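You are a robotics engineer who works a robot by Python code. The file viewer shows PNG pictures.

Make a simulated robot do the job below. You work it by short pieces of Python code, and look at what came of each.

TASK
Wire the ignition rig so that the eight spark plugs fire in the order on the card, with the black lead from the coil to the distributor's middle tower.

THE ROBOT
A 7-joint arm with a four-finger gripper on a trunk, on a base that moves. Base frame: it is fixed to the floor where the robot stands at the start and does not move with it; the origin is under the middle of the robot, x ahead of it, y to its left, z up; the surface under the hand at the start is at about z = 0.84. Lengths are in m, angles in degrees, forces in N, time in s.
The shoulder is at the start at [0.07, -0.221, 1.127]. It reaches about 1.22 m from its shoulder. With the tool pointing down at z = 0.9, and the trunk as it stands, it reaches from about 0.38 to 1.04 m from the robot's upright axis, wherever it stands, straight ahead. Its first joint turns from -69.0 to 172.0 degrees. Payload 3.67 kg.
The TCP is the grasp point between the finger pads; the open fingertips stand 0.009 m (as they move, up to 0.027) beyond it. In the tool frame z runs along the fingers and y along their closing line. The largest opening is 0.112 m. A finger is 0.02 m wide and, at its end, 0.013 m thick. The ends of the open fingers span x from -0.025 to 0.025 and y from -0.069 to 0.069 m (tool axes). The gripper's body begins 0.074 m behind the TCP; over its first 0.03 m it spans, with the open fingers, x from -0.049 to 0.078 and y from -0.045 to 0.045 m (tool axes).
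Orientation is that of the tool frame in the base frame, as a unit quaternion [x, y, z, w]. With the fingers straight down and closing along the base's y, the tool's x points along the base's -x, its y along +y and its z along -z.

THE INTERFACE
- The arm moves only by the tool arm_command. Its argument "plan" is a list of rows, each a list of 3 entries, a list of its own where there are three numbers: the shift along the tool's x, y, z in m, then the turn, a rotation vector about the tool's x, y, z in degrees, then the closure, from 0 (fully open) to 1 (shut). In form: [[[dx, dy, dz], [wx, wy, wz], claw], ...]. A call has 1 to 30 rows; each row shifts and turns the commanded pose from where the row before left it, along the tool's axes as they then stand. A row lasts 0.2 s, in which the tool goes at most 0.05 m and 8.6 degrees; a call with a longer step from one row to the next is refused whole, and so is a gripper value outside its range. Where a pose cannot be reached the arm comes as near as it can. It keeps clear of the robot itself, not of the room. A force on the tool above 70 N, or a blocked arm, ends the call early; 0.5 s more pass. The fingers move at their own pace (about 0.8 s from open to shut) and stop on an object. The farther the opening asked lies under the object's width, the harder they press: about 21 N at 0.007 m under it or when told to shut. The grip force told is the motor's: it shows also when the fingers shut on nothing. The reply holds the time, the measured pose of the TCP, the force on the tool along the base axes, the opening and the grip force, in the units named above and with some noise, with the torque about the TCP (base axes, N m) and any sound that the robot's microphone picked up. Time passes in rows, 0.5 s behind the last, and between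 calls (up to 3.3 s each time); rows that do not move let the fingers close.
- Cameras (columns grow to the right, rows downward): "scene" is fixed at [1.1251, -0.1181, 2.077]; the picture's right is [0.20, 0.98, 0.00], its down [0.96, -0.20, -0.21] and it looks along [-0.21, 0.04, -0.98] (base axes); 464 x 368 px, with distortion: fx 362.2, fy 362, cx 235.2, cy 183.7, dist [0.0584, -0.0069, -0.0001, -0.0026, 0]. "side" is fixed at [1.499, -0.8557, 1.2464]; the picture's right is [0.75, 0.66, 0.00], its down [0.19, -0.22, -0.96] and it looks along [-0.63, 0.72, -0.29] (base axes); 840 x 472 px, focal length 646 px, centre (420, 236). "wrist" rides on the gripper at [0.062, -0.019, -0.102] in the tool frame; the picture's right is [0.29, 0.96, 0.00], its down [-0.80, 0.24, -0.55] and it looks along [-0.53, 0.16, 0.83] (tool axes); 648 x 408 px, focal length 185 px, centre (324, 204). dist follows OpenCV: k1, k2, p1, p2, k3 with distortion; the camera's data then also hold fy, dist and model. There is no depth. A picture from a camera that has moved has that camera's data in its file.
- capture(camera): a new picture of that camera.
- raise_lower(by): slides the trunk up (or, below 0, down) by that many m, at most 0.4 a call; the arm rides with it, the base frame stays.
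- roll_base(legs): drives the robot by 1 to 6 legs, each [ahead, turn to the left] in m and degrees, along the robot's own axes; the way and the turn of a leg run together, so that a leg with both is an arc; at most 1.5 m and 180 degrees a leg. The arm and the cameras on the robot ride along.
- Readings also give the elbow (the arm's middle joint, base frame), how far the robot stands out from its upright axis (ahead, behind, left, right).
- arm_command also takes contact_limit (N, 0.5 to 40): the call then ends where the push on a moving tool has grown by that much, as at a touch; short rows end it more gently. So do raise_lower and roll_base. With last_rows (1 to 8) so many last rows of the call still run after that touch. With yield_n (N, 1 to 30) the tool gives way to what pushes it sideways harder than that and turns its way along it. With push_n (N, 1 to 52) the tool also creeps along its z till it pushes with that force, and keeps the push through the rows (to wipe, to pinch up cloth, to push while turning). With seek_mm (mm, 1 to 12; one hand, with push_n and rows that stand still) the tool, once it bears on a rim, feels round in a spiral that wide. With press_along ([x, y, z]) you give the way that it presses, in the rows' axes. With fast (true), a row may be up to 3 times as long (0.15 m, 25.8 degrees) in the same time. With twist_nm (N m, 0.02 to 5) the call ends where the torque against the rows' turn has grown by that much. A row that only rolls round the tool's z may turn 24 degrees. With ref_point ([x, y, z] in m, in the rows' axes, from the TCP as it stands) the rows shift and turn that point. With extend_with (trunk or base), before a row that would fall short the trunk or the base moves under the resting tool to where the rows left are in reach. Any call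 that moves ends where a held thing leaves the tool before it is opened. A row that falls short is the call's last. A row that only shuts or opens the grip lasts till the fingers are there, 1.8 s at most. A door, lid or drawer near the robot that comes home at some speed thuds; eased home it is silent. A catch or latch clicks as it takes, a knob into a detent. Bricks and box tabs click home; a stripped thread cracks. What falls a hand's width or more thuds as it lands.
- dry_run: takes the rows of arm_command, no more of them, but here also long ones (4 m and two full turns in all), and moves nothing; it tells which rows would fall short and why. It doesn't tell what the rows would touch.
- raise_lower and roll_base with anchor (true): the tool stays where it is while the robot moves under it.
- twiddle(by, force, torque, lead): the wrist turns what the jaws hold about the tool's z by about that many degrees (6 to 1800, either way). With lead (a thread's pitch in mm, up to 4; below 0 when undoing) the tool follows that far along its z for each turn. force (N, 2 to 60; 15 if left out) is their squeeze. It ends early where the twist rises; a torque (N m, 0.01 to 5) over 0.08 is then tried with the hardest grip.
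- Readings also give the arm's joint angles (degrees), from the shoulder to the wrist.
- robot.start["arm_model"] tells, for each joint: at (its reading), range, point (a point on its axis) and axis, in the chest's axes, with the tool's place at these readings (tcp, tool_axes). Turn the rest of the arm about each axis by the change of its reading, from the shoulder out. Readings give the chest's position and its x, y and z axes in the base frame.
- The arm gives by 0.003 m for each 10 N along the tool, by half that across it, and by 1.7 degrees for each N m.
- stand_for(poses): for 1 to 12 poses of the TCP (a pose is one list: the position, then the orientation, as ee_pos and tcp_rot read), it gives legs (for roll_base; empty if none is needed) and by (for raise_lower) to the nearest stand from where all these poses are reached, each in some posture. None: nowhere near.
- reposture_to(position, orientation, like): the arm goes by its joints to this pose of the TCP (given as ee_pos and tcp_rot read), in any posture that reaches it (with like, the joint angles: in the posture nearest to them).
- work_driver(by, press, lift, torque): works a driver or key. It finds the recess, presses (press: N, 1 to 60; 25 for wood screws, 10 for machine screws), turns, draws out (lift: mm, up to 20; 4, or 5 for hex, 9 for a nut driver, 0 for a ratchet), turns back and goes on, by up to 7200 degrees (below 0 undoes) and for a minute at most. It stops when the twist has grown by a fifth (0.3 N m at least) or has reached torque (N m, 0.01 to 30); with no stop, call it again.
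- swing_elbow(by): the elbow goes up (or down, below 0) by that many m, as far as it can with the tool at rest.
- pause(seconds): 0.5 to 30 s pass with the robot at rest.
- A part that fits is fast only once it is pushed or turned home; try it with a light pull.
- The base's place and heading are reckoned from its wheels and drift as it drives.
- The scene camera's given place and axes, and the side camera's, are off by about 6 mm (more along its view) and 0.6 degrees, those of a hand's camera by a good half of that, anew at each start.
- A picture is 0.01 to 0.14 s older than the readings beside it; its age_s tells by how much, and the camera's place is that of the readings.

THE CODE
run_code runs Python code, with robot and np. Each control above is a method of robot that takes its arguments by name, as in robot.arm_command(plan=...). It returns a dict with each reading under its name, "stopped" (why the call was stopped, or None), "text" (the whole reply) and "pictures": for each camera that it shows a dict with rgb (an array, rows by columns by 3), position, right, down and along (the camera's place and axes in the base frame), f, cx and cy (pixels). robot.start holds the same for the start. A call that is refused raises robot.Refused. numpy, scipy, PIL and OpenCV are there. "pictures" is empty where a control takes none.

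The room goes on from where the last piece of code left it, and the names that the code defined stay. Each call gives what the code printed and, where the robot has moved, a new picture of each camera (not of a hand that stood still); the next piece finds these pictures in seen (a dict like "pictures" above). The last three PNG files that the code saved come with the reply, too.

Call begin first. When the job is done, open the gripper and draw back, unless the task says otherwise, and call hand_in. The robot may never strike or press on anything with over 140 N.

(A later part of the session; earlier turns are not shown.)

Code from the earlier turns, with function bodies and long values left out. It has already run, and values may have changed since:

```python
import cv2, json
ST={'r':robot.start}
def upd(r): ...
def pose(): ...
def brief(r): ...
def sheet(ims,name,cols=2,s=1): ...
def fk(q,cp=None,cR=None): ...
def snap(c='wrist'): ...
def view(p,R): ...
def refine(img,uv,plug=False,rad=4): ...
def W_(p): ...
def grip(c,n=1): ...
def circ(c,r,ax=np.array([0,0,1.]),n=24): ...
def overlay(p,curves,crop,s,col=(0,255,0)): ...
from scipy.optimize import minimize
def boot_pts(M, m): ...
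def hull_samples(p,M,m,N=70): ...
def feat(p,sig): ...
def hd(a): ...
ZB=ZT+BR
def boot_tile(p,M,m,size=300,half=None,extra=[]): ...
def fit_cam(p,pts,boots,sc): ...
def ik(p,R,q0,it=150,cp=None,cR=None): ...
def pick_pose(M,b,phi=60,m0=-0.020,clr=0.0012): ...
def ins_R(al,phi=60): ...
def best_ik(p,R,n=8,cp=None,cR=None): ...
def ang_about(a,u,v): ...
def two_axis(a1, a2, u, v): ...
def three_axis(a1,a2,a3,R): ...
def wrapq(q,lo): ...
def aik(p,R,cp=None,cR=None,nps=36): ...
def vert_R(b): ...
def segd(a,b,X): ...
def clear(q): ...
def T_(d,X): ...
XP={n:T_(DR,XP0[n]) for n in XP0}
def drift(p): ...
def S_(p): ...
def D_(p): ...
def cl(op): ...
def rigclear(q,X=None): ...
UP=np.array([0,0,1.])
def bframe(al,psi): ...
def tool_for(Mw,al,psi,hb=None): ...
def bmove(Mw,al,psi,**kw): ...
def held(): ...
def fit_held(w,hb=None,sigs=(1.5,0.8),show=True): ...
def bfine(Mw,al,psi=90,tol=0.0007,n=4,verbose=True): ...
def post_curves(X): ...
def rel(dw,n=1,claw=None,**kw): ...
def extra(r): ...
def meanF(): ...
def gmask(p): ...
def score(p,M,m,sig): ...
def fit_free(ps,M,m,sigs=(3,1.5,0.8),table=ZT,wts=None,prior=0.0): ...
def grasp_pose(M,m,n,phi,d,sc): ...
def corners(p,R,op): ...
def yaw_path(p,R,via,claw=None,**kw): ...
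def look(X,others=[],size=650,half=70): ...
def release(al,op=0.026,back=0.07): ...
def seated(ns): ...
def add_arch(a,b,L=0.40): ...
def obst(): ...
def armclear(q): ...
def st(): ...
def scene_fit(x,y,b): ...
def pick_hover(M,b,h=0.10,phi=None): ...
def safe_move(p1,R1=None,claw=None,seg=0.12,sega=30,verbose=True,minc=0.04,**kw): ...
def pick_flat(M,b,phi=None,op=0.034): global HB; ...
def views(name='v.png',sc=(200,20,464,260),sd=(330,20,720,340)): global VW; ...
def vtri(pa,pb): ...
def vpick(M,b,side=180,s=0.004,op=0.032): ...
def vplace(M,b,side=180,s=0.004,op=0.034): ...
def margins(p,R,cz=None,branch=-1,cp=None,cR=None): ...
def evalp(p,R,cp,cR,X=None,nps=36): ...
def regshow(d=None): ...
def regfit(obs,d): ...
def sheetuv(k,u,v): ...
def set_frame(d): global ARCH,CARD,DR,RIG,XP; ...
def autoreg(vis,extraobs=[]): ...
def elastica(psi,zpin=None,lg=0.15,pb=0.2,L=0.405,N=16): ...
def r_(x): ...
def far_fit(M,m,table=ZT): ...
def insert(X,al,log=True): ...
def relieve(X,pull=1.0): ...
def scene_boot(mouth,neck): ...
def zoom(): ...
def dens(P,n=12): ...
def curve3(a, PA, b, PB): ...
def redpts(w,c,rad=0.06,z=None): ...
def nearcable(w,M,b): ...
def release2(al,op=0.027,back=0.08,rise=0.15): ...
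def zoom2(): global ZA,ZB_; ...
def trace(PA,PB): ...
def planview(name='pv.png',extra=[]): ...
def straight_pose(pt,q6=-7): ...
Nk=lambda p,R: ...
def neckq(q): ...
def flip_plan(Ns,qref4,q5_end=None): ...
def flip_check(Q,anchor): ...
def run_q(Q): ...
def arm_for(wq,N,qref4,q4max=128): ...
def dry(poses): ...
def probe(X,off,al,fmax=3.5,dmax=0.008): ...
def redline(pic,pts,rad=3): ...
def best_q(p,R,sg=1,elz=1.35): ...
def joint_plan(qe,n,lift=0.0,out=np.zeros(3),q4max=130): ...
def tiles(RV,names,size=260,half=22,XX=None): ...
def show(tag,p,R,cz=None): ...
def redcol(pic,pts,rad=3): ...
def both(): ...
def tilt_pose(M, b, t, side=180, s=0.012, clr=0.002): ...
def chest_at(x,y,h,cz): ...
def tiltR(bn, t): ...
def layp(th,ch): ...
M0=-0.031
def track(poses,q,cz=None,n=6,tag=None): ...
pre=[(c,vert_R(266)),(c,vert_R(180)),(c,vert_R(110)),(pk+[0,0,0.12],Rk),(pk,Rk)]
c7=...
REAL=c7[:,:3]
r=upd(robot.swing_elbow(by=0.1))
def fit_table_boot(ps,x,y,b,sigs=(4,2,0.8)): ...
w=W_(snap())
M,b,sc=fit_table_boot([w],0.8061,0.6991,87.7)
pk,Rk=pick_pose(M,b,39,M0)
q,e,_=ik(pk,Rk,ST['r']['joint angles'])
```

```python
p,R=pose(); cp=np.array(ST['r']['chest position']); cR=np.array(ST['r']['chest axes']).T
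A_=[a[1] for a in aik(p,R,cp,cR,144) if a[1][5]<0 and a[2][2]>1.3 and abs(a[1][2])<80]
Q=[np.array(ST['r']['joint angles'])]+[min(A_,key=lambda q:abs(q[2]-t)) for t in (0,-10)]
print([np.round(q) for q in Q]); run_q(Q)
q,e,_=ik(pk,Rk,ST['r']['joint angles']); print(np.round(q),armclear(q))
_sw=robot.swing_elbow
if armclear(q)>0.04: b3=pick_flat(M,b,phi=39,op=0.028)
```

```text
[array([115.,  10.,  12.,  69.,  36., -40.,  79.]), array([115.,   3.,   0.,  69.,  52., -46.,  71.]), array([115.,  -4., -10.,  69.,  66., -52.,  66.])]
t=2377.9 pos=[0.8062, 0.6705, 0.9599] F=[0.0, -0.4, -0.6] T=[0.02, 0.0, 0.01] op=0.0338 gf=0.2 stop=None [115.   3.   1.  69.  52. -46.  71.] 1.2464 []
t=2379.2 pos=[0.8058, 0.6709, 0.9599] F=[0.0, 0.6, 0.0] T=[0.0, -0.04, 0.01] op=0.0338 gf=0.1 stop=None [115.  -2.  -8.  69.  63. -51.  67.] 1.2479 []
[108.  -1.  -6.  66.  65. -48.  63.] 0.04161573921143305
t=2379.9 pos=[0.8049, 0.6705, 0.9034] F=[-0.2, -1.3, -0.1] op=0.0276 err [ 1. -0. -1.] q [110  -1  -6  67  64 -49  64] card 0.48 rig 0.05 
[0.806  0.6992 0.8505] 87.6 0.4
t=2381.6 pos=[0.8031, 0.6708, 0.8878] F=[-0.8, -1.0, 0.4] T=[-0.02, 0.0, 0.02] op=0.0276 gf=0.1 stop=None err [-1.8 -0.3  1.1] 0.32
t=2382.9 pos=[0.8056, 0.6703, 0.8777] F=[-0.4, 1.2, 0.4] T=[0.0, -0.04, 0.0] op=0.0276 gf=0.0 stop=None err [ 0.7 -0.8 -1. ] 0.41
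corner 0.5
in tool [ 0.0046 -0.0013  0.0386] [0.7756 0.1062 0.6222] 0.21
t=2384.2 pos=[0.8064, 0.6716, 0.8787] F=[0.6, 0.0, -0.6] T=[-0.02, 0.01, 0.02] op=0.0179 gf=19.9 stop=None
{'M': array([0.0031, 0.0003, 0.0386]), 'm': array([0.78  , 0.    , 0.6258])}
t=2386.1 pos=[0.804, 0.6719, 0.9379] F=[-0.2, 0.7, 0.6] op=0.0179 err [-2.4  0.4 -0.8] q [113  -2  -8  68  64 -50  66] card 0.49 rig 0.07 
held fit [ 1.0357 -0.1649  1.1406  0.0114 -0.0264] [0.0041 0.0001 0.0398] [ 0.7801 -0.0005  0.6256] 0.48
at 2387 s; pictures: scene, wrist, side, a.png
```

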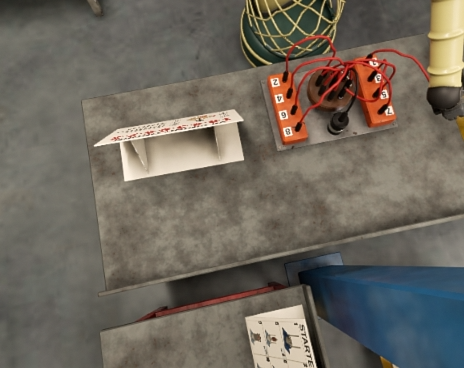

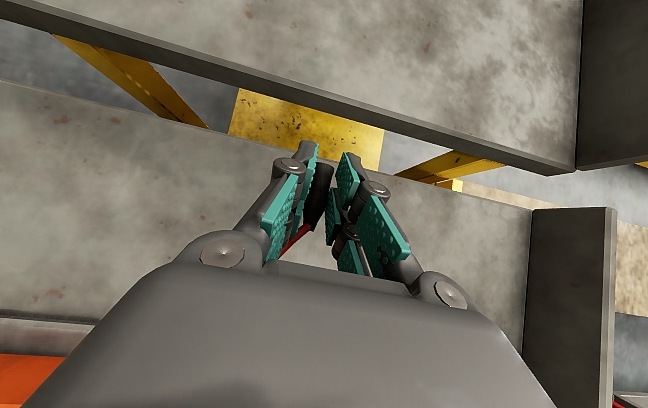

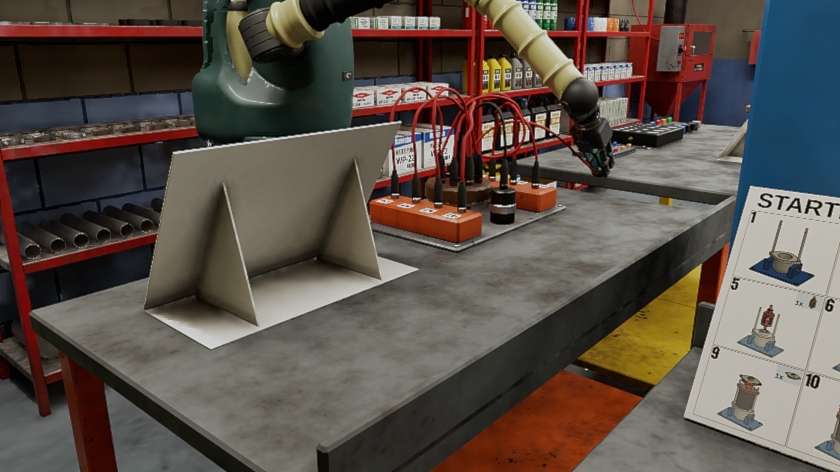

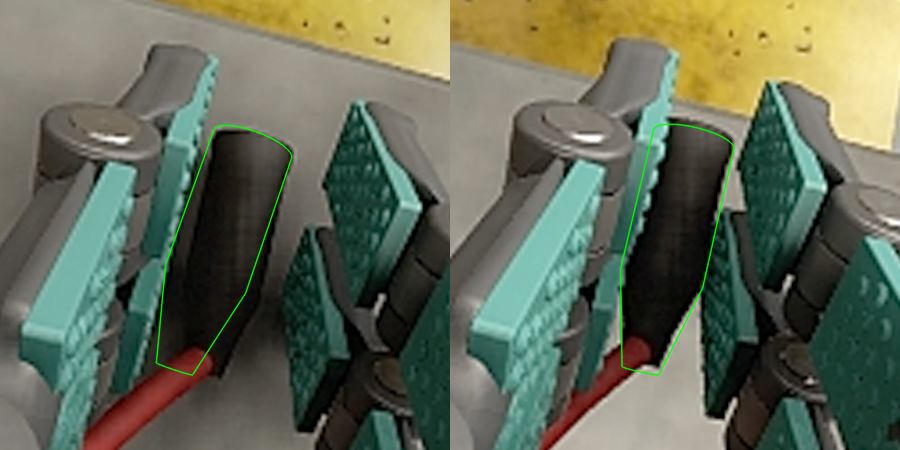

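```python
HB={'M':np.array([0.0041,0.0001,0.0400]),'m':np.array([0.78,0,0.6258])}
bmove(np.array([0.77,0.69,1.0]),88,10,step=0.02,ang=5)
r=upd(robot.raise_lower(by=0.13,anchor=True)); print(brief(r),r['chest position'],np.round(r['joint angles']))
bmove(np.array([0.72,0.67,1.04]),92,45,step=0.02,ang=5)
w=W_(snap()); w['maskg']=1; fit_held(w); t=[boot_tile(w,*held(),500,half=60)]
bmove(np.array([0.65,0.65,1.05]),102,80,step=0.02,ang=5)
w=W_(snap()); w['maskg']=1; fit_held(w); t.append(boot_tile(w,*held(),500,half=60)); sheet(t,'a.png',2)
```

```text
t=2388.2 pos=[0.7679, 0.6689, 1.0308] F=[0.9, 0.6, -0.2] op=0.0179 err [-1.2  1.7 -2.3] q [124 -10 -13  75  58 -53  75] card 0.54 rig 0.15 
t=2390.8 pos=[0.7677, 0.6684, 1.0302] F=[-0.1, 0.5, -0.2] T=[-0.02, 0.01, 0.04] op=0.0179 gf=21.0 stop=None [-0.1618, 0.4688, 1.3762] [114.  -8. -11.  72.  61. -46.  70.]
t=2393.3 pos=[0.7198, 0.6702, 1.0798] F=[-0.1, 0.0, 0.1] op=0.0179 err [-0.1 -0.1 -0.4] q [119 -20 -12  72  19 -52 106] card 0.65 rig 0.23 
held fit [-0.4084  0.6439  1.4016 -0.6741  0.183 ] [0.0035 0.0008 0.0416] [0.7726 0.0032 0.6349] 0.55
t=2397.4 pos=[0.6453, 0.6727, 1.0823] F=[0.4, 0.4, -0.3] op=0.0179 err [ 0.2 -0.1 -0.5] q [118 -15  14  74 -43 -72 143] card 0.71 rig 0.28 
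held fit [-0.7187 -0.4643  0.7011  1.8706 -0.8177] [ 0.0039 -0.0007  0.0401] [ 0.7999 -0.0143  0.5999] 0.34
at 2398 s; pictures: scene, wrist, side, a.png
```

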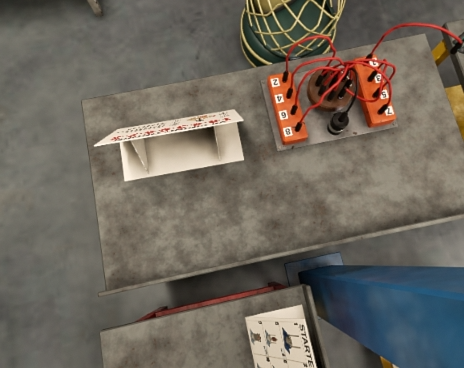

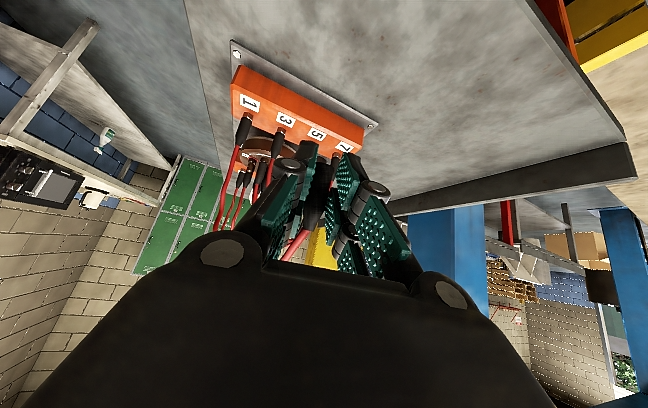

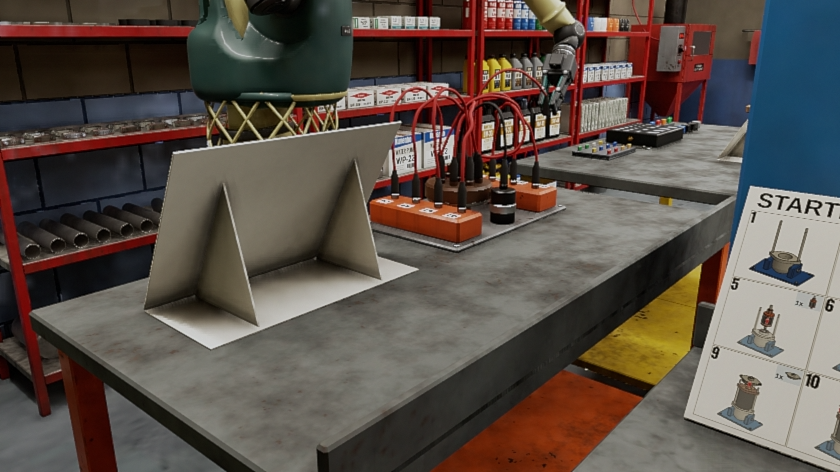

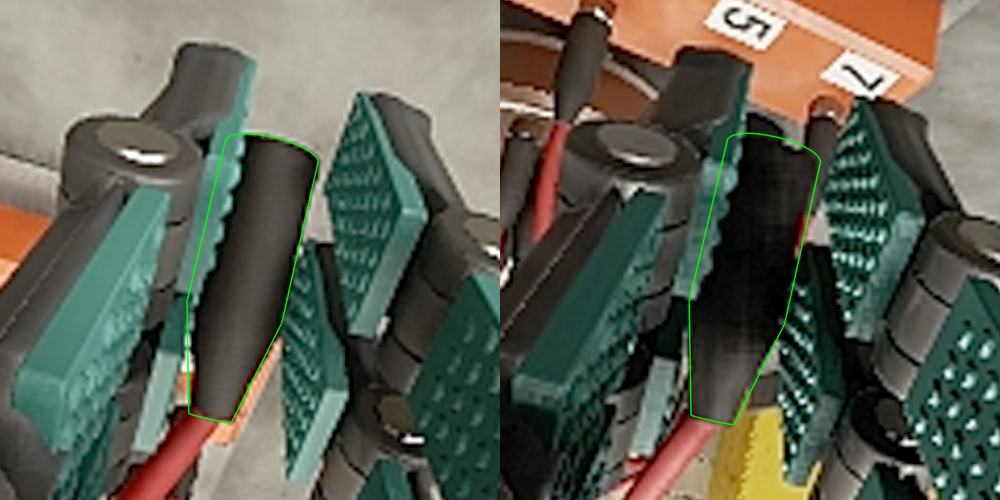

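```python
HB={'M':np.array([0.0039,0.0003,0.0406]),'m':np.array([0.778,0,0.628])}
anchor=XP['P1']+[0,0,0.0315]
bmove(np.array([0.56,0.63,1.06]),118,85,step=0.02,ang=5)
p,R=tool_for(np.array([0.50,0.58,1.06]),132,88); A_=[a for a in best_q(p,R,1) if a[1][3]<128 and abs(a[1][2])<60]
print([(round(a[0]),np.round(a[1]).astype(int).tolist()) for a in A_[::3]])
qe=min(A_,key=lambda a:abs(a[1][2]-20))[1]; Q=joint_plan(qe,7); flip_check(Q,anchor)
```

```text
t=2399.4 pos=[0.5483, 0.6509, 1.0922] F=[0.4, -0.8, 0.0] op=0.0179 err [ 1.  -2.4  1.2] q [126 -14  22  96 -61 -66 152] card 0.71 rig 0.29 
[(28, [118, 6, 42, 114, 87, 87, -15]), (26, [116, 7, 44, 114, 86, 89, -16]), (23, [123, 0, 36, 114, 92, 79, -15]), (19, [125, -4, 33, 114, 94, 74, -16]), (17, [110, 13, 51, 114, 81, 98, -17]), (14, [128, -9, 29, 114, 98, 68, -16]), (11, [105, 17, 56, 114, 77, 104, -18]), (9, [103, 18, 58, 114, 75, 106, -18]), (3, [133, -20, 21, 114, 108, 55, -20])]
[133. -13.  17.  99. -36. -49. 128.] maxd 0.228 minz 1.055 clear 0.277 z axis [ 0.11 -0.4  -0.91] x axis [-0.49  0.77 -0.4 ]
[138. -12.  12. 106. -12. -32. 103.] maxd 0.223 minz 1.066 clear 0.259 z axis [ 0.06 -0.11 -0.99] x axis [-0.54  0.83 -0.12]
[142. -12.   9. 115.  12. -15.  78.] maxd 0.218 minz 1.075 clear 0.249 z axis [ 0.16  0.09 -0.98] x axis [-0.56  0.83 -0.02]
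[144. -14.  10. 122.  37.   2.  54.] maxd 0.216 minz 1.078 clear 0.249 z axis [ 0.35  0.13 -0.93] x axis [-0.58  0.81 -0.11]
[142. -15.  15. 125.  61.  19.  29.] maxd 0.212 minz 1.065 clear 0.253 z axis [ 0.51  0.02 -0.86] x axis [-0.54  0.78 -0.31]
[139. -15.  20. 122.  85.  36.   4.] maxd 0.208 minz 1.056 clear 0.266 z axis [ 0.57 -0.22 -0.79] x axis [-0.47  0.71 -0.53]
[134. -22.  20. 114. 109.  53. -20.] maxd 0.205 minz 1.053 clear 0.277 z axis [ 0.51 -0.56 -0.65] x axis [-0.44  0.49 -0.76]
at 2399 s; pictures: scene, wrist, side
```

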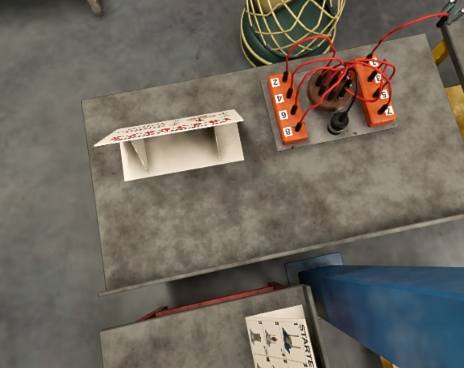

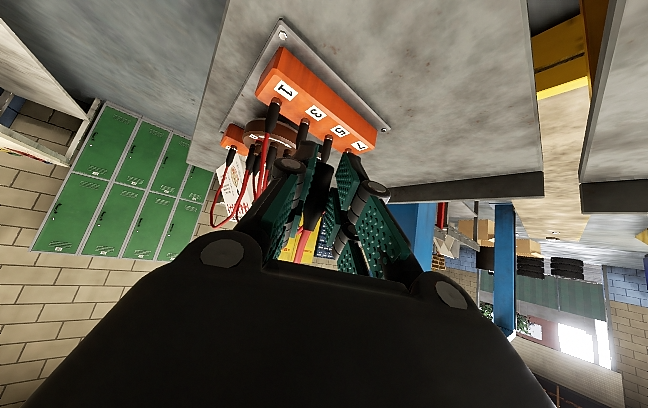

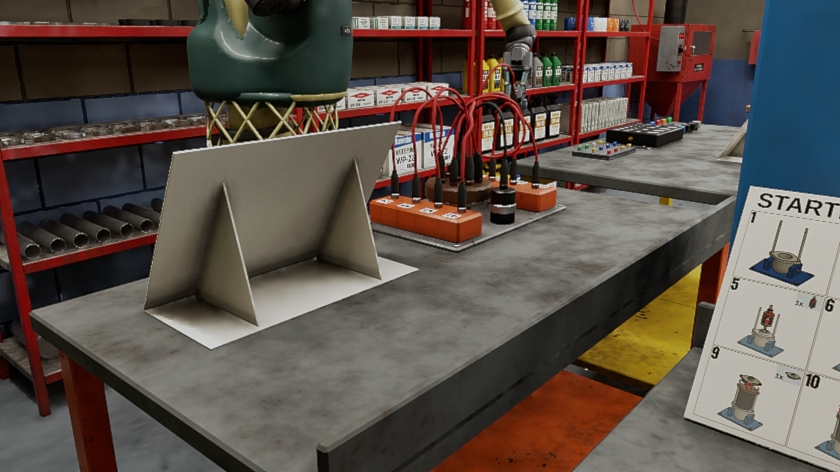

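```python
qe=min(A_,key=lambda a:abs(a[1][2]-33))[1]; Q=joint_plan(qe,7); flip_check(Q,anchor)
CW=[((0.46,0.50,1.05),145,90),((0.47,0.42,1.05),152,90),((0.52,0.35,1.03),157,90),(XP['T0'],157,90)]
q2=track([tool_for(np.array(m),a,ps) for m,a,ps in CW],qe)
```

```text
[133. -10.  19. 101. -38. -46. 128.] maxd 0.228 minz 1.055 clear 0.274 z axis [ 0.12 -0.33 -0.94] x axis [-0.5   0.79 -0.34]
[138.  -5.  14. 109. -16. -26. 104.] maxd 0.223 minz 1.068 clear 0.251 z axis [ 0.07  0.02 -1.  ] x axis [-0.55  0.83 -0.03]
[141.  -3.  13. 118.   6.  -6.  80.] maxd 0.218 minz 1.079 clear 0.24 z axis [ 0.2   0.24 -0.95] x axis [-0.57  0.82  0.09]
[141.  -2.  15. 125.  28.  14.  56.] maxd 0.217 minz 1.081 clear 0.24 z axis [ 0.4   0.27 -0.88] x axis [-0.57  0.82 -0.01]
[138.  -2.  22. 127.  50.  34.  32.] maxd 0.213 minz 1.066 clear 0.246 z axis [ 0.57  0.11 -0.81] x axis [-0.52  0.81 -0.26]
[132.  -3.  28. 124.  72.  54.   8.] maxd 0.207 minz 1.053 clear 0.262 z axis [ 0.64 -0.19 -0.75] x axis [-0.44  0.7  -0.56]
[125.  -4.  33. 114.  94.  74. -16.] maxd 0.205 minz 1.051 clear 0.277 z axis [ 0.51 -0.56 -0.65] x axis [-0.44  0.49 -0.76]
[0.436 0.516 1.079] [128  -3  28 130  77  70  -6] 0.0 0.272
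[0.444 0.433 1.079] [129   2  19 139  60  69  -2] 0.0 0.247
[0.493 0.361 1.059] [128   9   8 138  42  66  -3] 0.0 0.165
[0.551 0.335 0.989] [120  12   4 129  36  64  -3] 0.0 0.097
at 2399 s; pictures: none, as the robot has not moved
```

```python
run_q(Q)
bmove(np.array(CW[0][0]),145,90,step=0.02,ang=5)
w=W_(snap()); w['maskg']=1; fit_held(w); t=[boot_tile(w,*held(),500,half=60)]
bmove(np.array(CW[1][0]),152,90,step=0.02,ang=5)
w=W_(snap()); w['maskg']=1; fit_held(w); t.append(boot_tile(w,*held(),500,half=60)); sheet(t,'a.png',2)
```

```text
t=2401.2 pos=[0.5335, 0.6509, 1.1073] F=[0.3, 0.0, -0.8] T=[-0.01, 0.02, 0.0] op=0.0179 gf=20.8 stop=None [132.  -7.  22. 101. -43. -49. 132.] 1.3756 []
t=2402.6 pos=[0.5253, 0.6419, 1.1186] F=[-0.1, 0.1, -0.1] T=[-0.01, 0.0, 0.02] op=0.0179 gf=20.8 stop=None [138.  -6.  14. 109. -14. -26. 102.] 1.3778 []
t=2403.9 pos=[0.5122, 0.6355, 1.126] F=[-0.1, 0.5, 0.9] T=[-0.04, -0.02, 0.01] op=0.0179 gf=20.8 stop=None [141.  -3.  13. 118.   4.  -6.  82.] 1.3755 []
t=2405.3 pos=[0.5025, 0.6293, 1.1183] F=[-0.5, 0.8, 0.5] T=[-0.03, 0.0, -0.03] op=0.0179 gf=21.4 stop=None [141.  -2.  15. 125.  28.  14.  56.] 1.3781 []
t=2406.7 pos=[0.4944, 0.6213, 1.1112] F=[-0.4, 0.0, 0.1] T=[0.0, 0.01, -0.02] op=0.0184 gf=21.4 stop=None [138.  -2.  22. 127.  50.  34.  33.] 1.3779 []
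t=2408.1 pos=[0.4889, 0.6133, 1.099] F=[-0.1, 1.4, -0.1] T=[-0.04, -0.01, 0.01] op=0.0184 gf=21.3 stop=None [132.  -3.  28. 124.  73.  54.   8.] 1.3762 []
t=2409.5 pos=[0.4815, 0.5996, 1.0882] F=[-0.3, 0.1, 0.2] T=[0.02, 0.0, 0.03] op=0.0184 gf=21.0 stop=None [125.  -4.  33. 114.  95.  74. -16.] 1.3762 []
t=2411.1 pos=[0.4379, 0.5181, 1.0818] F=[-0.1, -0.5, 0.2] op=0.0184 err [1.9 1.6 3.3] q [128  -3  28 130  78  70  -6] card 0.62 rig 0.27 
held fit [-0.8222 -0.9054  1.488   1.0181 -0.6414] [ 0.0034 -0.0009  0.0417] [ 0.7891 -0.0112  0.6141] 0.41
t=2413.1 pos=[0.4425, 0.4307, 1.0772] F=[-0.3, 0.2, -0.2] op=0.0184 err [-1.6 -2.7 -1.3] q [129   3  19 139  59  69  -2] card 0.53 rig 0.25 
held fit [-0.6053 -0.0263  1.4956  0.1772  0.2742] [0.0033 0.0004 0.042 ] [0.7801 0.0048 0.6257] 0.41
at 2414 s; pictures: scene, wrist, side, a.png
```

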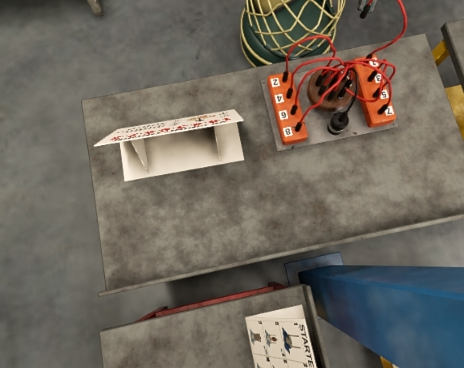

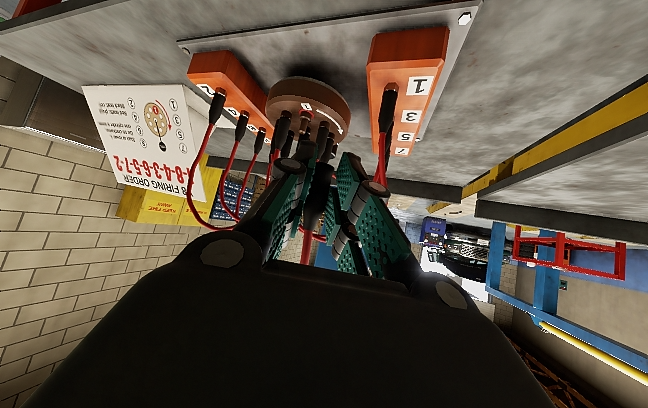

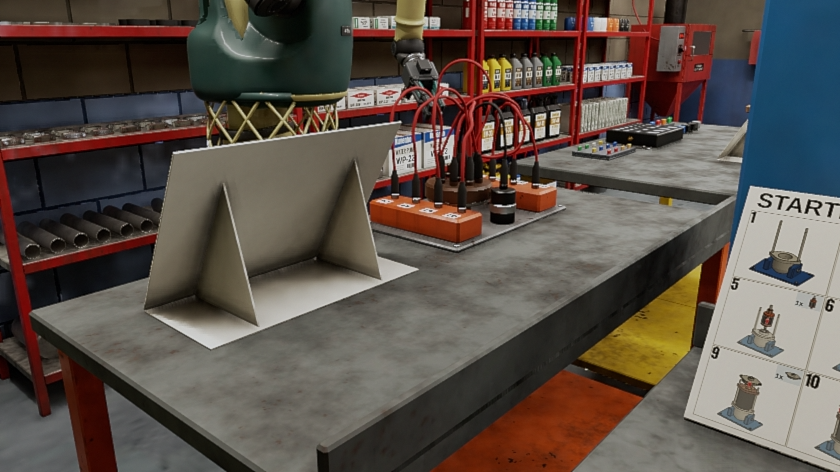

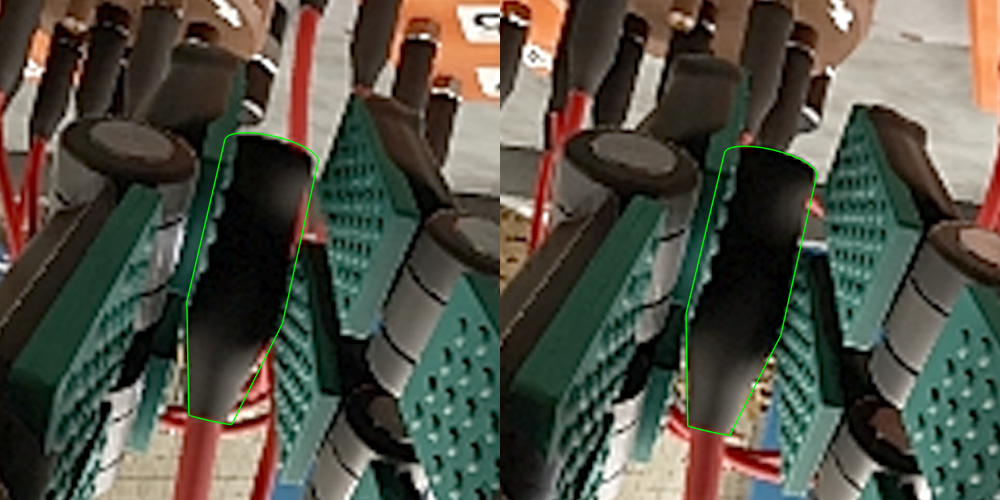

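```python
HB={'M':np.array([0.0036,0.0001,0.0413]),'m':np.array([0.78,0,0.6258])}
X=XP['T0']; al=157
bmove(np.array([0.52,0.35,1.03]),al,90,step=0.02,ang=5)
bmove(X+hd(al)*0.028+[0,0,0.03],al,90,contact_limit=5)
bmove(X+hd(al)*0.022+[0,0,0.012],al,90,contact_limit=5)
w=look(X); fit_held(w); tiles([w],['T0'],size=300,half=15)
```

```text
t=2415.2 pos=[0.4944, 0.3635, 1.0582] F=[-0.3, -0.7, -0.1] op=0.0184 err [ 2.   1.9 -0.5] q [128   9   8 138  42  66  -3] card 0.45 rig 0.16 
t=2417.9 pos=[0.5266, 0.3476, 1.0205] F=[0.2, -0.8, -1.0] op=0.0184 err [2.1 0.8 1.7] q [124  10   5 133  38  65  -3] card 0.41 rig 0.13 
t=2419.1 pos=[0.5287, 0.3435, 0.9999] F=[-0.5, 0.2, -0.2] op=0.0184 err [-1.3 -1.  -0.9] q [121  11   5 132  37  66  -1] card 0.4 rig 0.12 
held fit [-0.2307  0.0016  0.2193  3.2636  2.0206] [0.0042 0.001  0.0404] [0.8138 0.0352 0.58  ] 0.32
at 2420 s; pictures: scene, wrist, side, a.png, t.png
```

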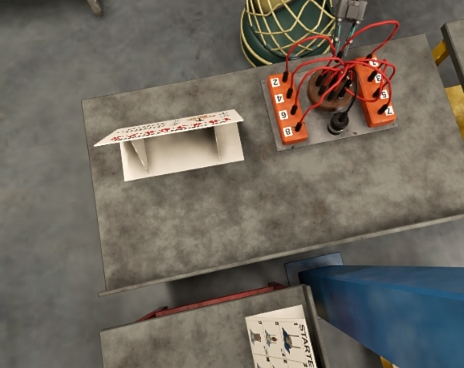

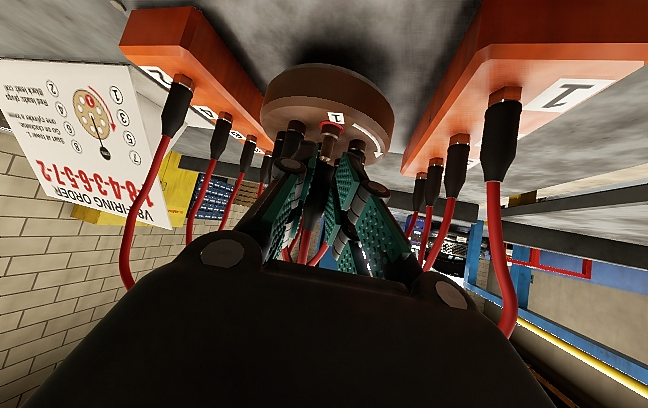

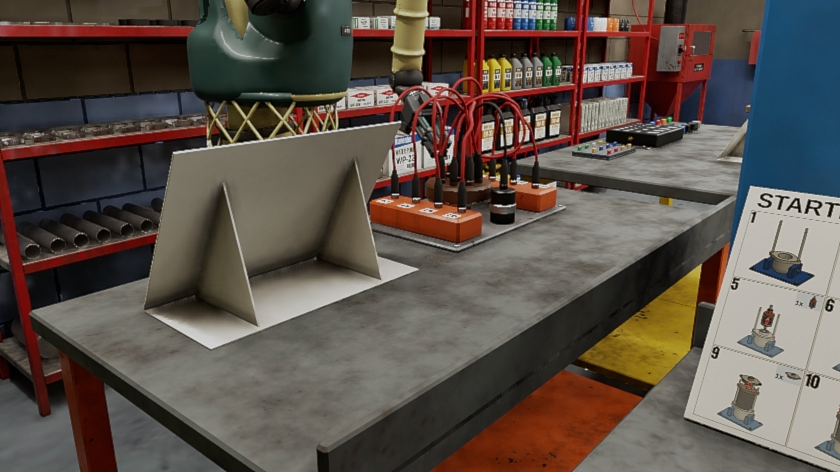

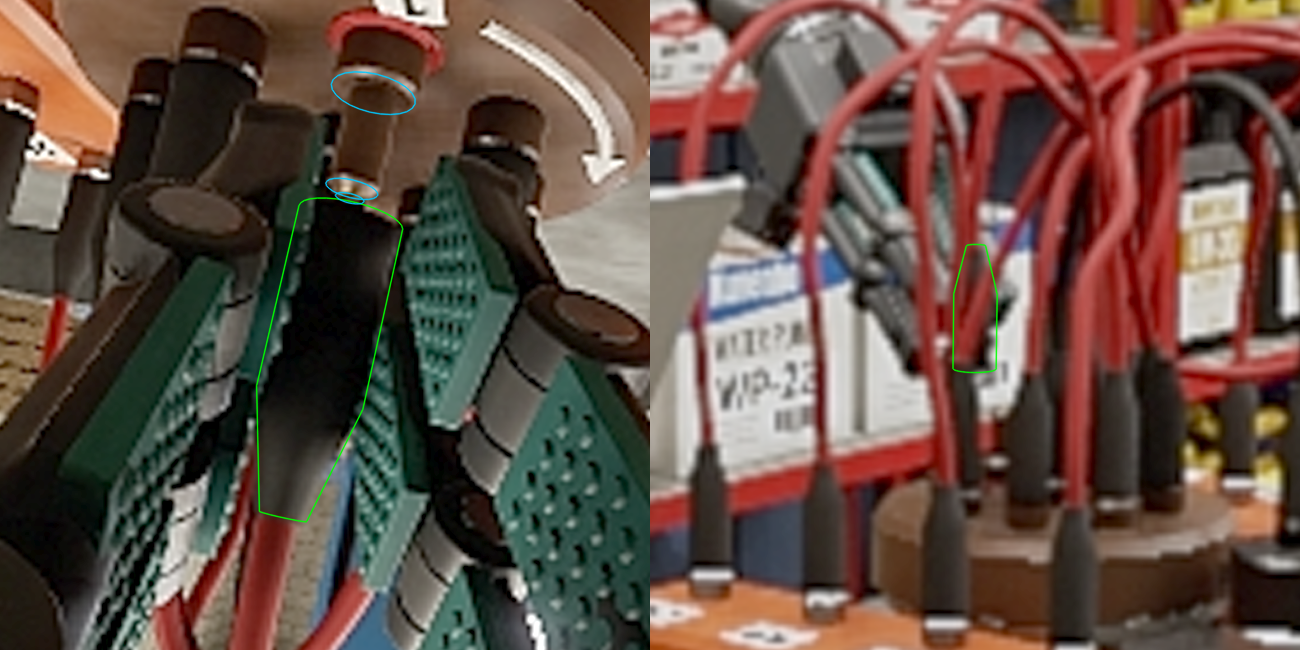

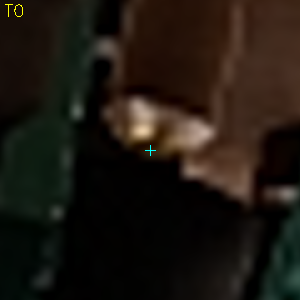

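```python
bmove(X+[0,0,0.013],al,90,contact_limit=5)
bfine(X+[0,0,0.008],al)
w=look(X); fit_held(w); tiles([w],['T0'],size=300,half=15); print(meanF())
```

```text
t=2421.6 pos=[0.5512, 0.3358, 1.0034] F=[0.3, 0.2, 0.4] op=0.0184 err [ 0.9 -0.1  1.6] q [122  12   4 130  36  64  -3] card 0.38 rig 0.1 
fine 3 [ 1.2 -1.4  0.5] [ 0.0011  0.0022 -1.    ]
held fit [-0.2088  0.2299 -0.496   2.3213 -0.3445] [0.004  0.0002 0.04  ] [ 0.8047 -0.006   0.5937] 0.33
[-0.7  -0.06 -0.58]
at 2427 s; pictures: scene, wrist, side, a.png, t.png
```

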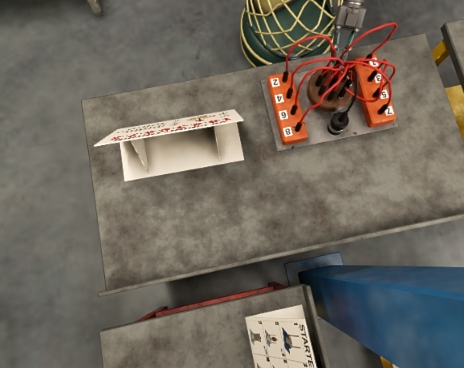

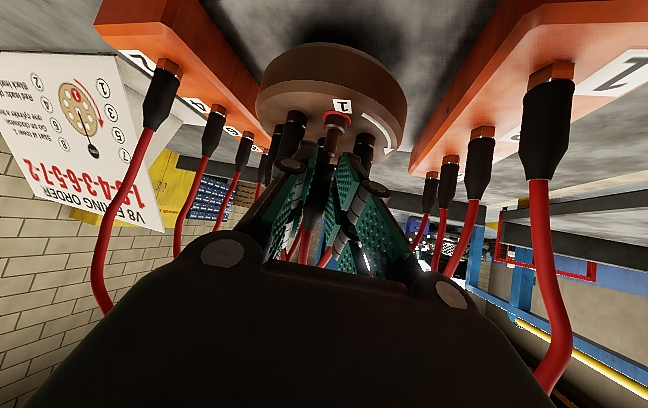

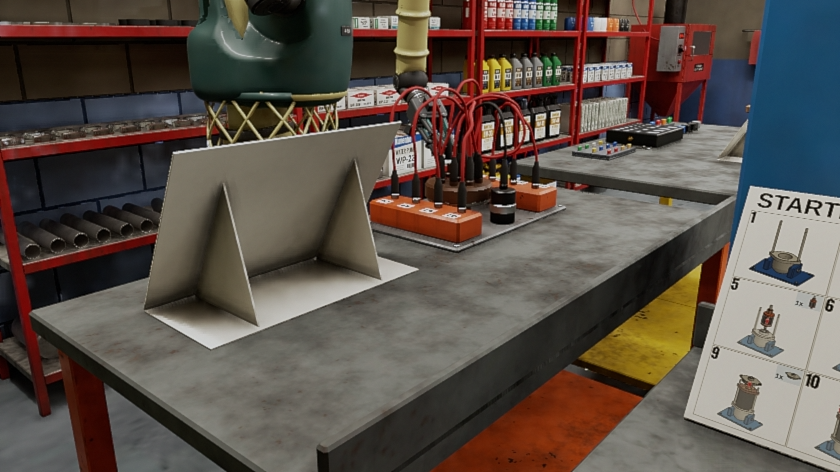

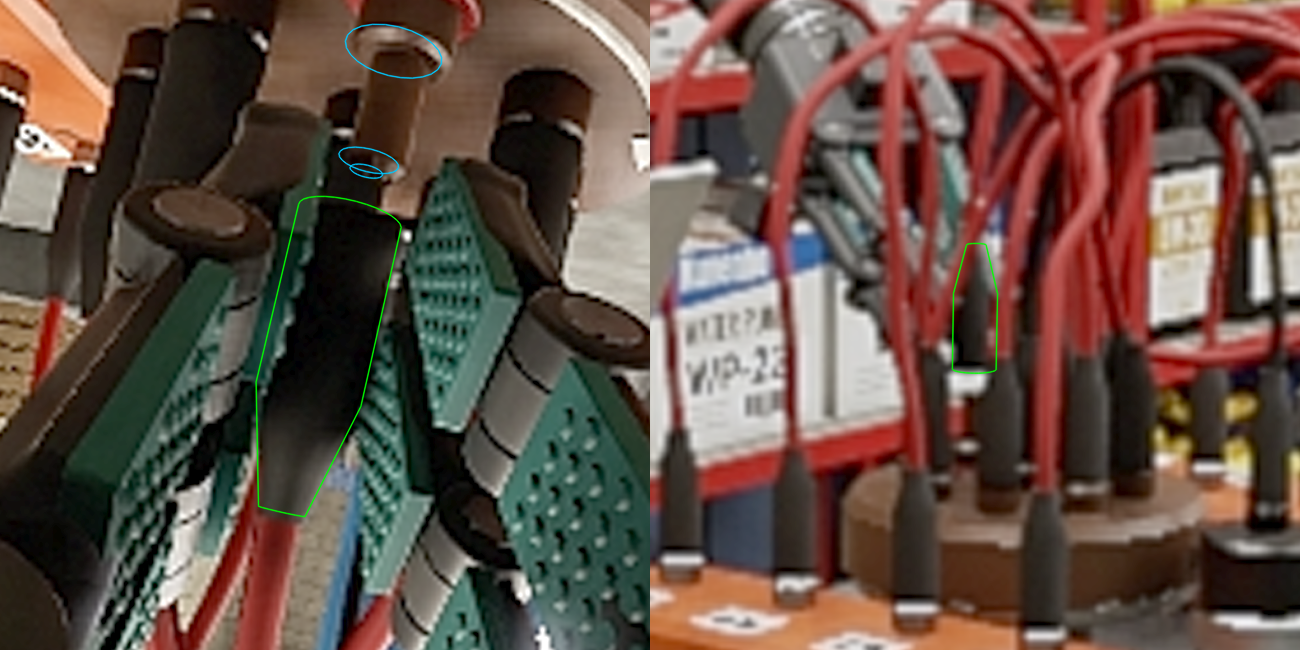

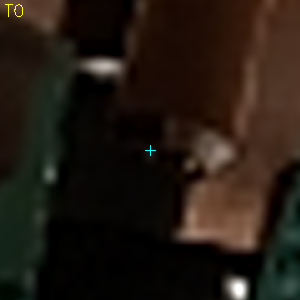

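```python
rt=np.array(w['right']); rt[2]=0; X=XP['T0']+rt/np.linalg.norm(rt)*0.0012; print(X)
bfine(X+[0,0,0.006],al)
ok=insert(X,al)
if ok: relieve(X)
w=look(X)
```

```text
[0.5782 0.3255 0.9601]
fine 2 [-0.3  0.5  1. ] [-0.0015 -0.0063 -1.    ]
[ 0.1 -1.6  4. ] [0.9 0.1 0. ] 0.0184
[ 0.8 -0.3  0.9] [0.8 0.4 0.2] 0.0184
[ 0.2  1.3 -1.4] [0.6 0.4 0.1] 0.0184
[ 1.8 -0.3 -5.8] [ 0.8 -1.   3.1] 0.0184
[-0.  -0.3 -6.9] [ 3.4 -1.1  1.4] 0.0184
[  0.7  -0.6 -10.7] [ 2.4 -2.1  4.1] 0.0184
[  1.2  -0.2 -14.6] [ 1.3 -0.8  2.7] 0.0184
[  0.7  -0.3 -15.8] [ 2.9 -0.1  4.6] 0.0184
[  0.5  -0.8 -16.1] [ 0.8 -1.7  8.9] 0.0184
[  0.7  -0.6 -17.9] [ 0.6 -0.6 11.7] 0.0184
[  1.2  -0.8 -21.2] [ 1.1 -1.9  9.4] 0.0184
[  0.2   0.1 -23. ] [ 1.6 -0.6 11.3] 0.0184 heard: snap
[  0.2  -0.1 -23.1] [-0.4  0.3 14.3] 0.0184
snapped True ['heard: snap']
pull [-2.7  0.8 -2.4] depth 23.1 []
at 2451 s; pictures: scene, wrist, side, a.png
```

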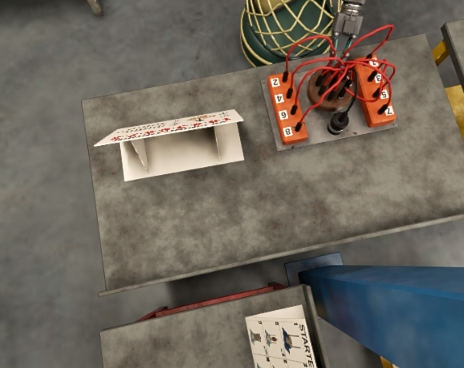

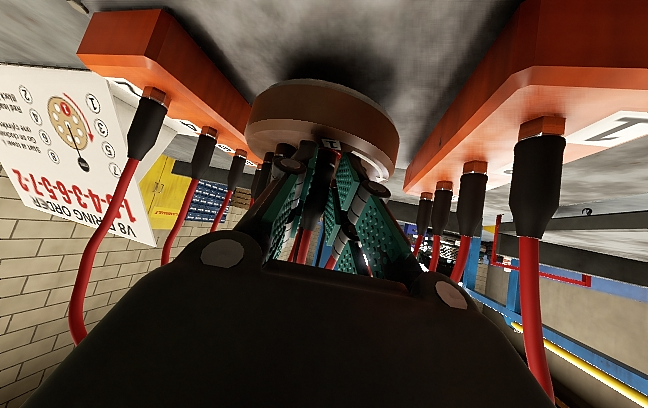

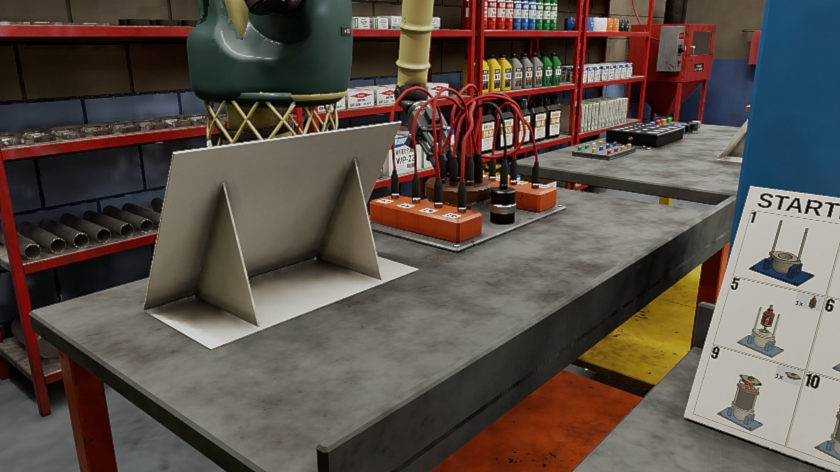

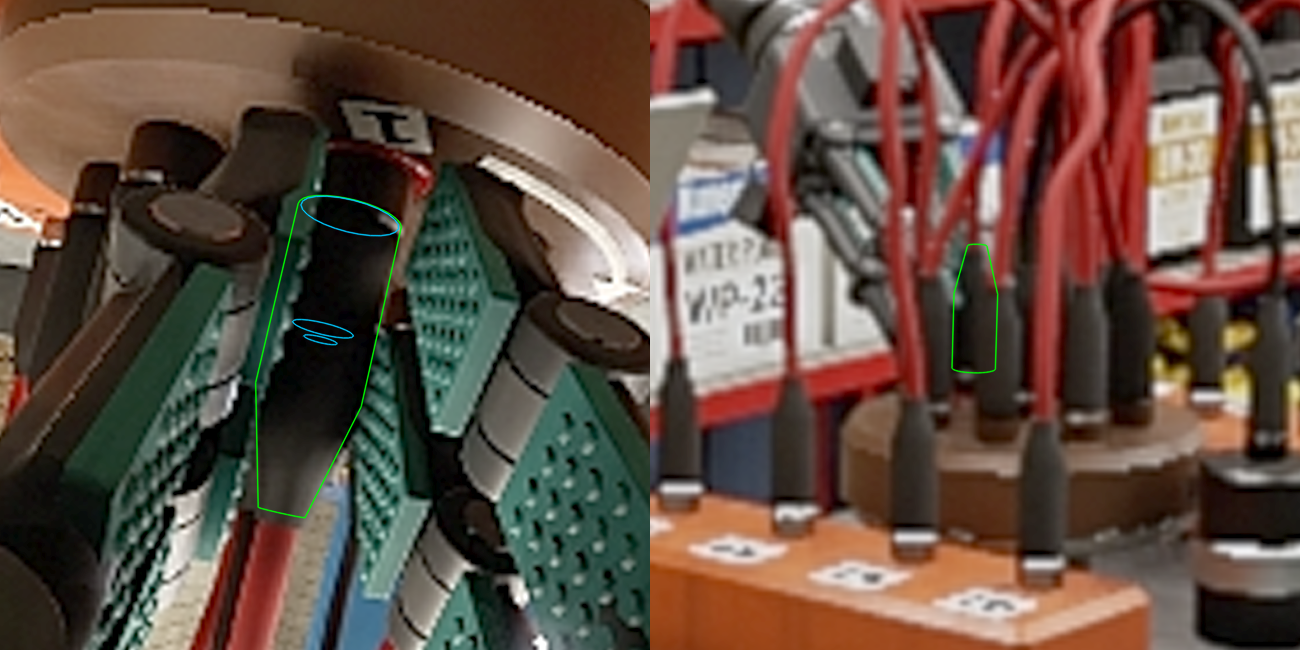

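```python
grip(cl(0.0245),2)
r=rel(hd(al)*0.016+[0,0,0.012],contact_limit=3.5); print(brief(r),extra(r))
if not r['stopped']:
    r=rel(hd(al)*0.045+[0,0,0.028],3,contact_limit=3.5); print(brief(r),extra(r))
seated(['T0'])
zoom2()
```

```text
t=2451.3 pos=[0.554, 0.3361, 0.9656] F=[0.6, -0.7, 0.3] T=[0.0, 0.02, -0.04] op=0.0245 gf=0.2 stop=None
t=2452.5 pos=[0.5373, 0.3416, 0.9793] F=[-0.6, 0.2, -0.8] T=[0.01, 0.02, -0.03] op=0.0245 gf=0.0 stop=None []
t=2455.0 pos=[0.4969, 0.3596, 1.0038] F=[-0.6, -0.2, 0.5] T=[0.0, 0.0, -0.04] op=0.0245 gf=0.1 stop=None []
at 2457 s; pictures: scene, wrist, side, s.png, za.png, zb.png
```

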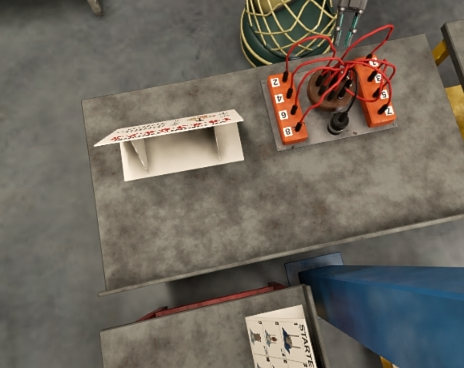

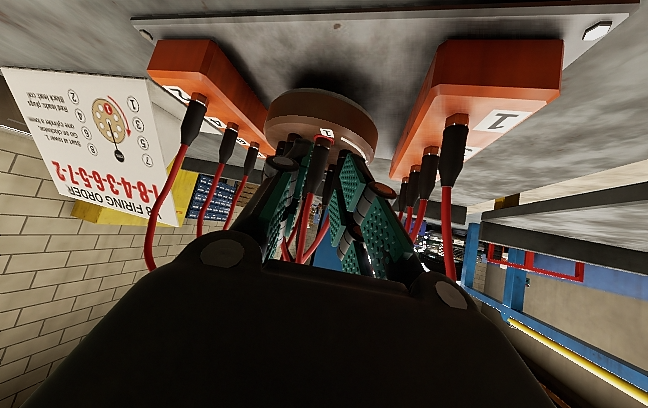

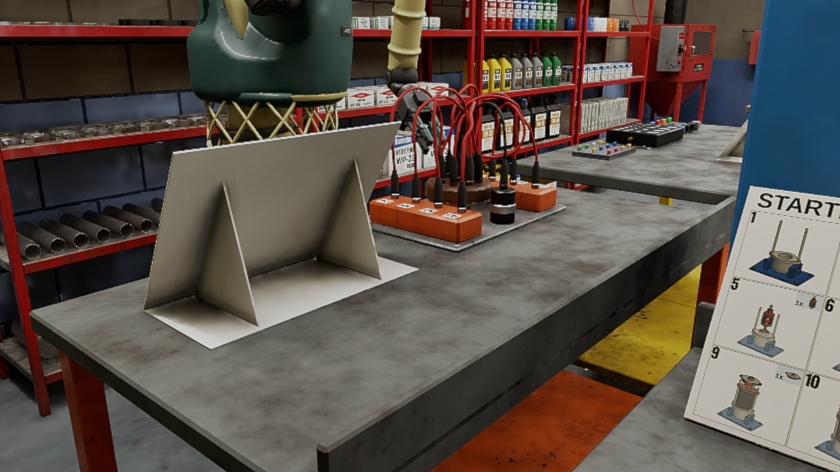

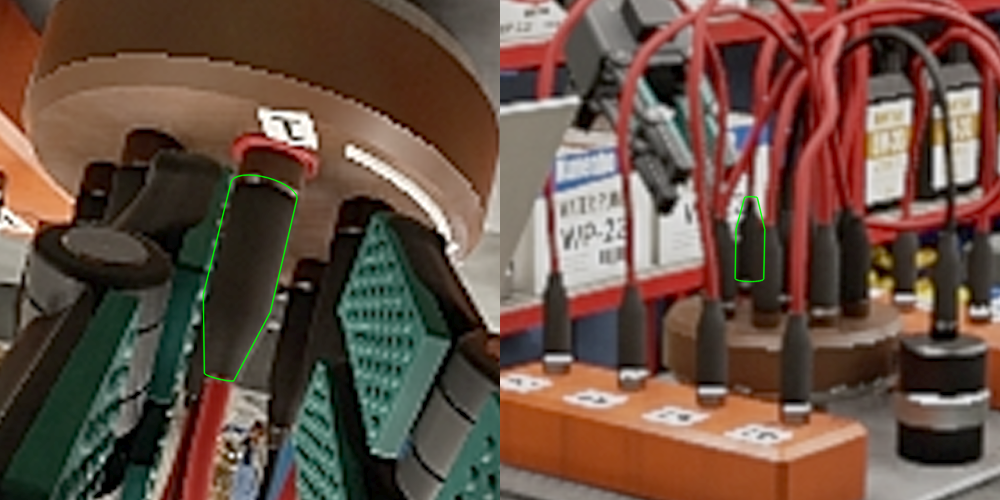

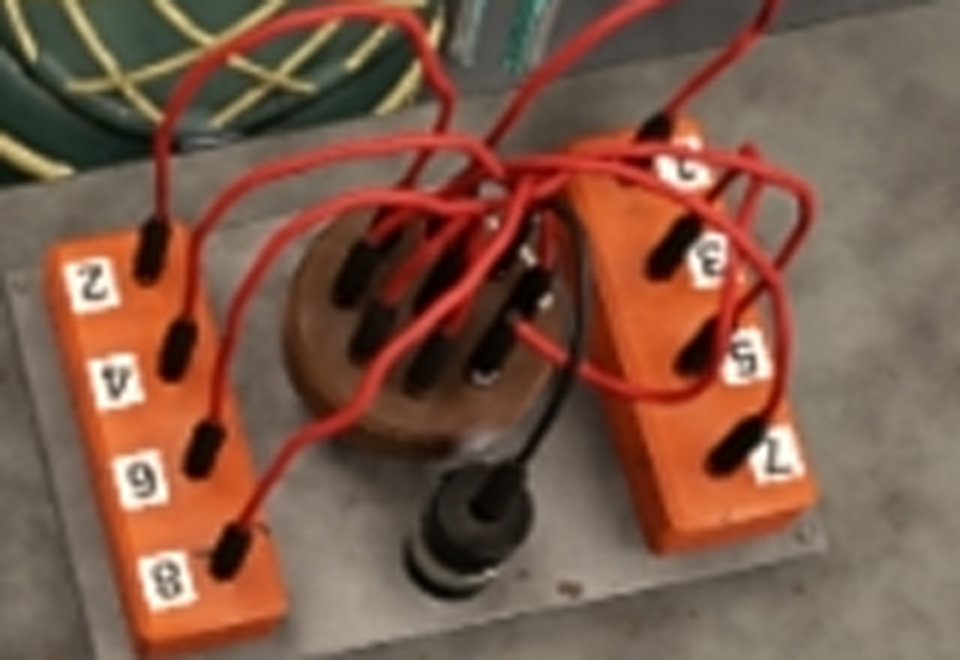

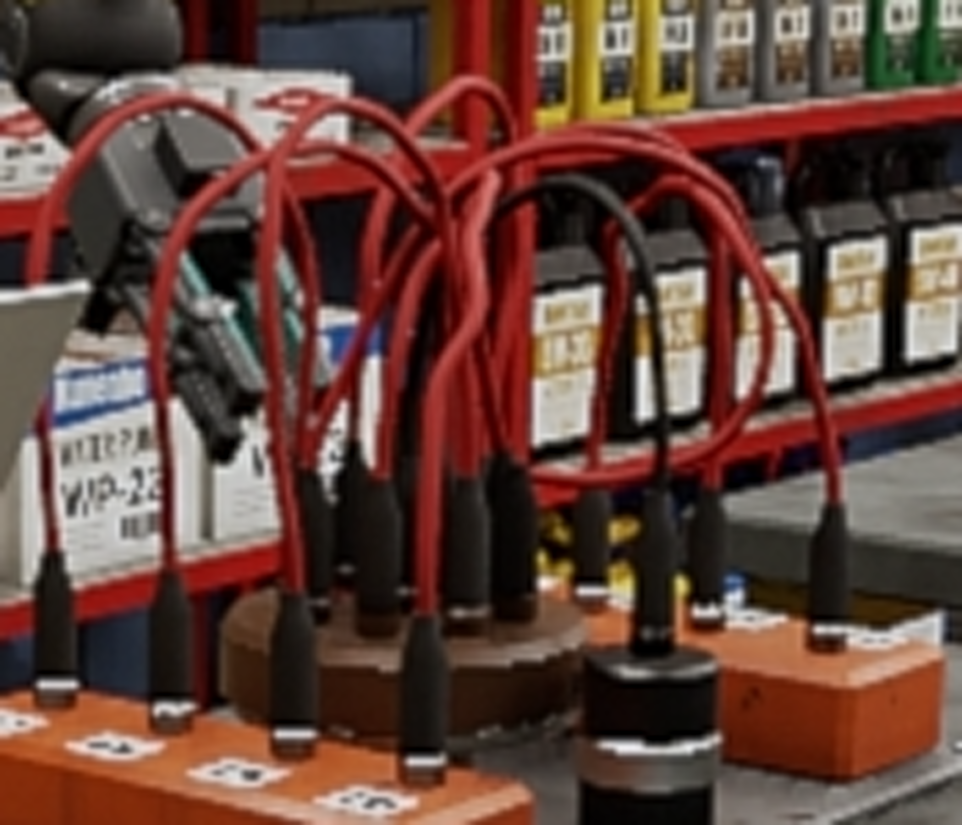

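```python
p,R=pose()
safe_move(p+hd(al)*0.04+[0,0,0.02],R,step=0.015,contact_limit=4)
IV=[]
safe_move([0.43,0.39,1.03],tiltR(-15,25),step=0.02,ang=5)
safe_move([0.44,0.48,1.0],tiltR(0,10),step=0.02,ang=5); upd(robot.pause(seconds=0.6)); IV.append(W_(snap()))
safe_move([0.46,0.56,0.98],tiltR(0,0),step=0.02,ang=5); upd(robot.pause(seconds=0.6)); IV.append(W_(snap()))
def seat_sheet(w,ns,name,size=330,half=35):
    t=[]
    for n in ns:
        im=np.ascontiguousarray(boot_tile(w,XP[n]-[0,0,0.0225],-UP,size,half=half)); cv2.putText(im,n,(5,22),0,0.8,(255,255,0),2); t.append(im)
    sheet(t,name,4)
seat_sheet(IV[0],['T0','T1','T2','T7'],'a.png',half=45); seat_sheet(IV[1],['T0','T1','T2','C','T3','K','P1','P3'],'b.png',half=45)
```

```text
t=2459.3 pos=[0.4585, 0.3766, 1.026] F=[-0.3, 0.2, 0.4] op=0.0245 err [-1.8  1.5  2.4] q [123   7  10 139  43  71   1] card 0.47 rig 0.2 
t=2461.1 pos=[0.4317, 0.3893, 1.028] F=[-0.6, -0.6, 0.4] op=0.0245 err [ 1.7 -0.7 -2. ] q [133  14   8 140  44  40 -16] card 0.47 rig 0.19 
t=2462.6 pos=[0.4393, 0.4805, 1.0012] F=[0.2, -0.1, 1.0] op=0.0245 err [-0.7  0.5  1.2] q [132   2   7 130  52  12 -30] card 0.52 rig 0.18 
t=2466.1 pos=[0.4608, 0.5594, 0.9798] F=[0.3, 0.1, 0.1] op=0.0245 err [ 0.8 -0.6 -0.2] q [123  12  22 117 109  26 -89] card 0.57 rig 0.17
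at 2467 s; pictures: scene, wrist, side, a.png, b.png
```

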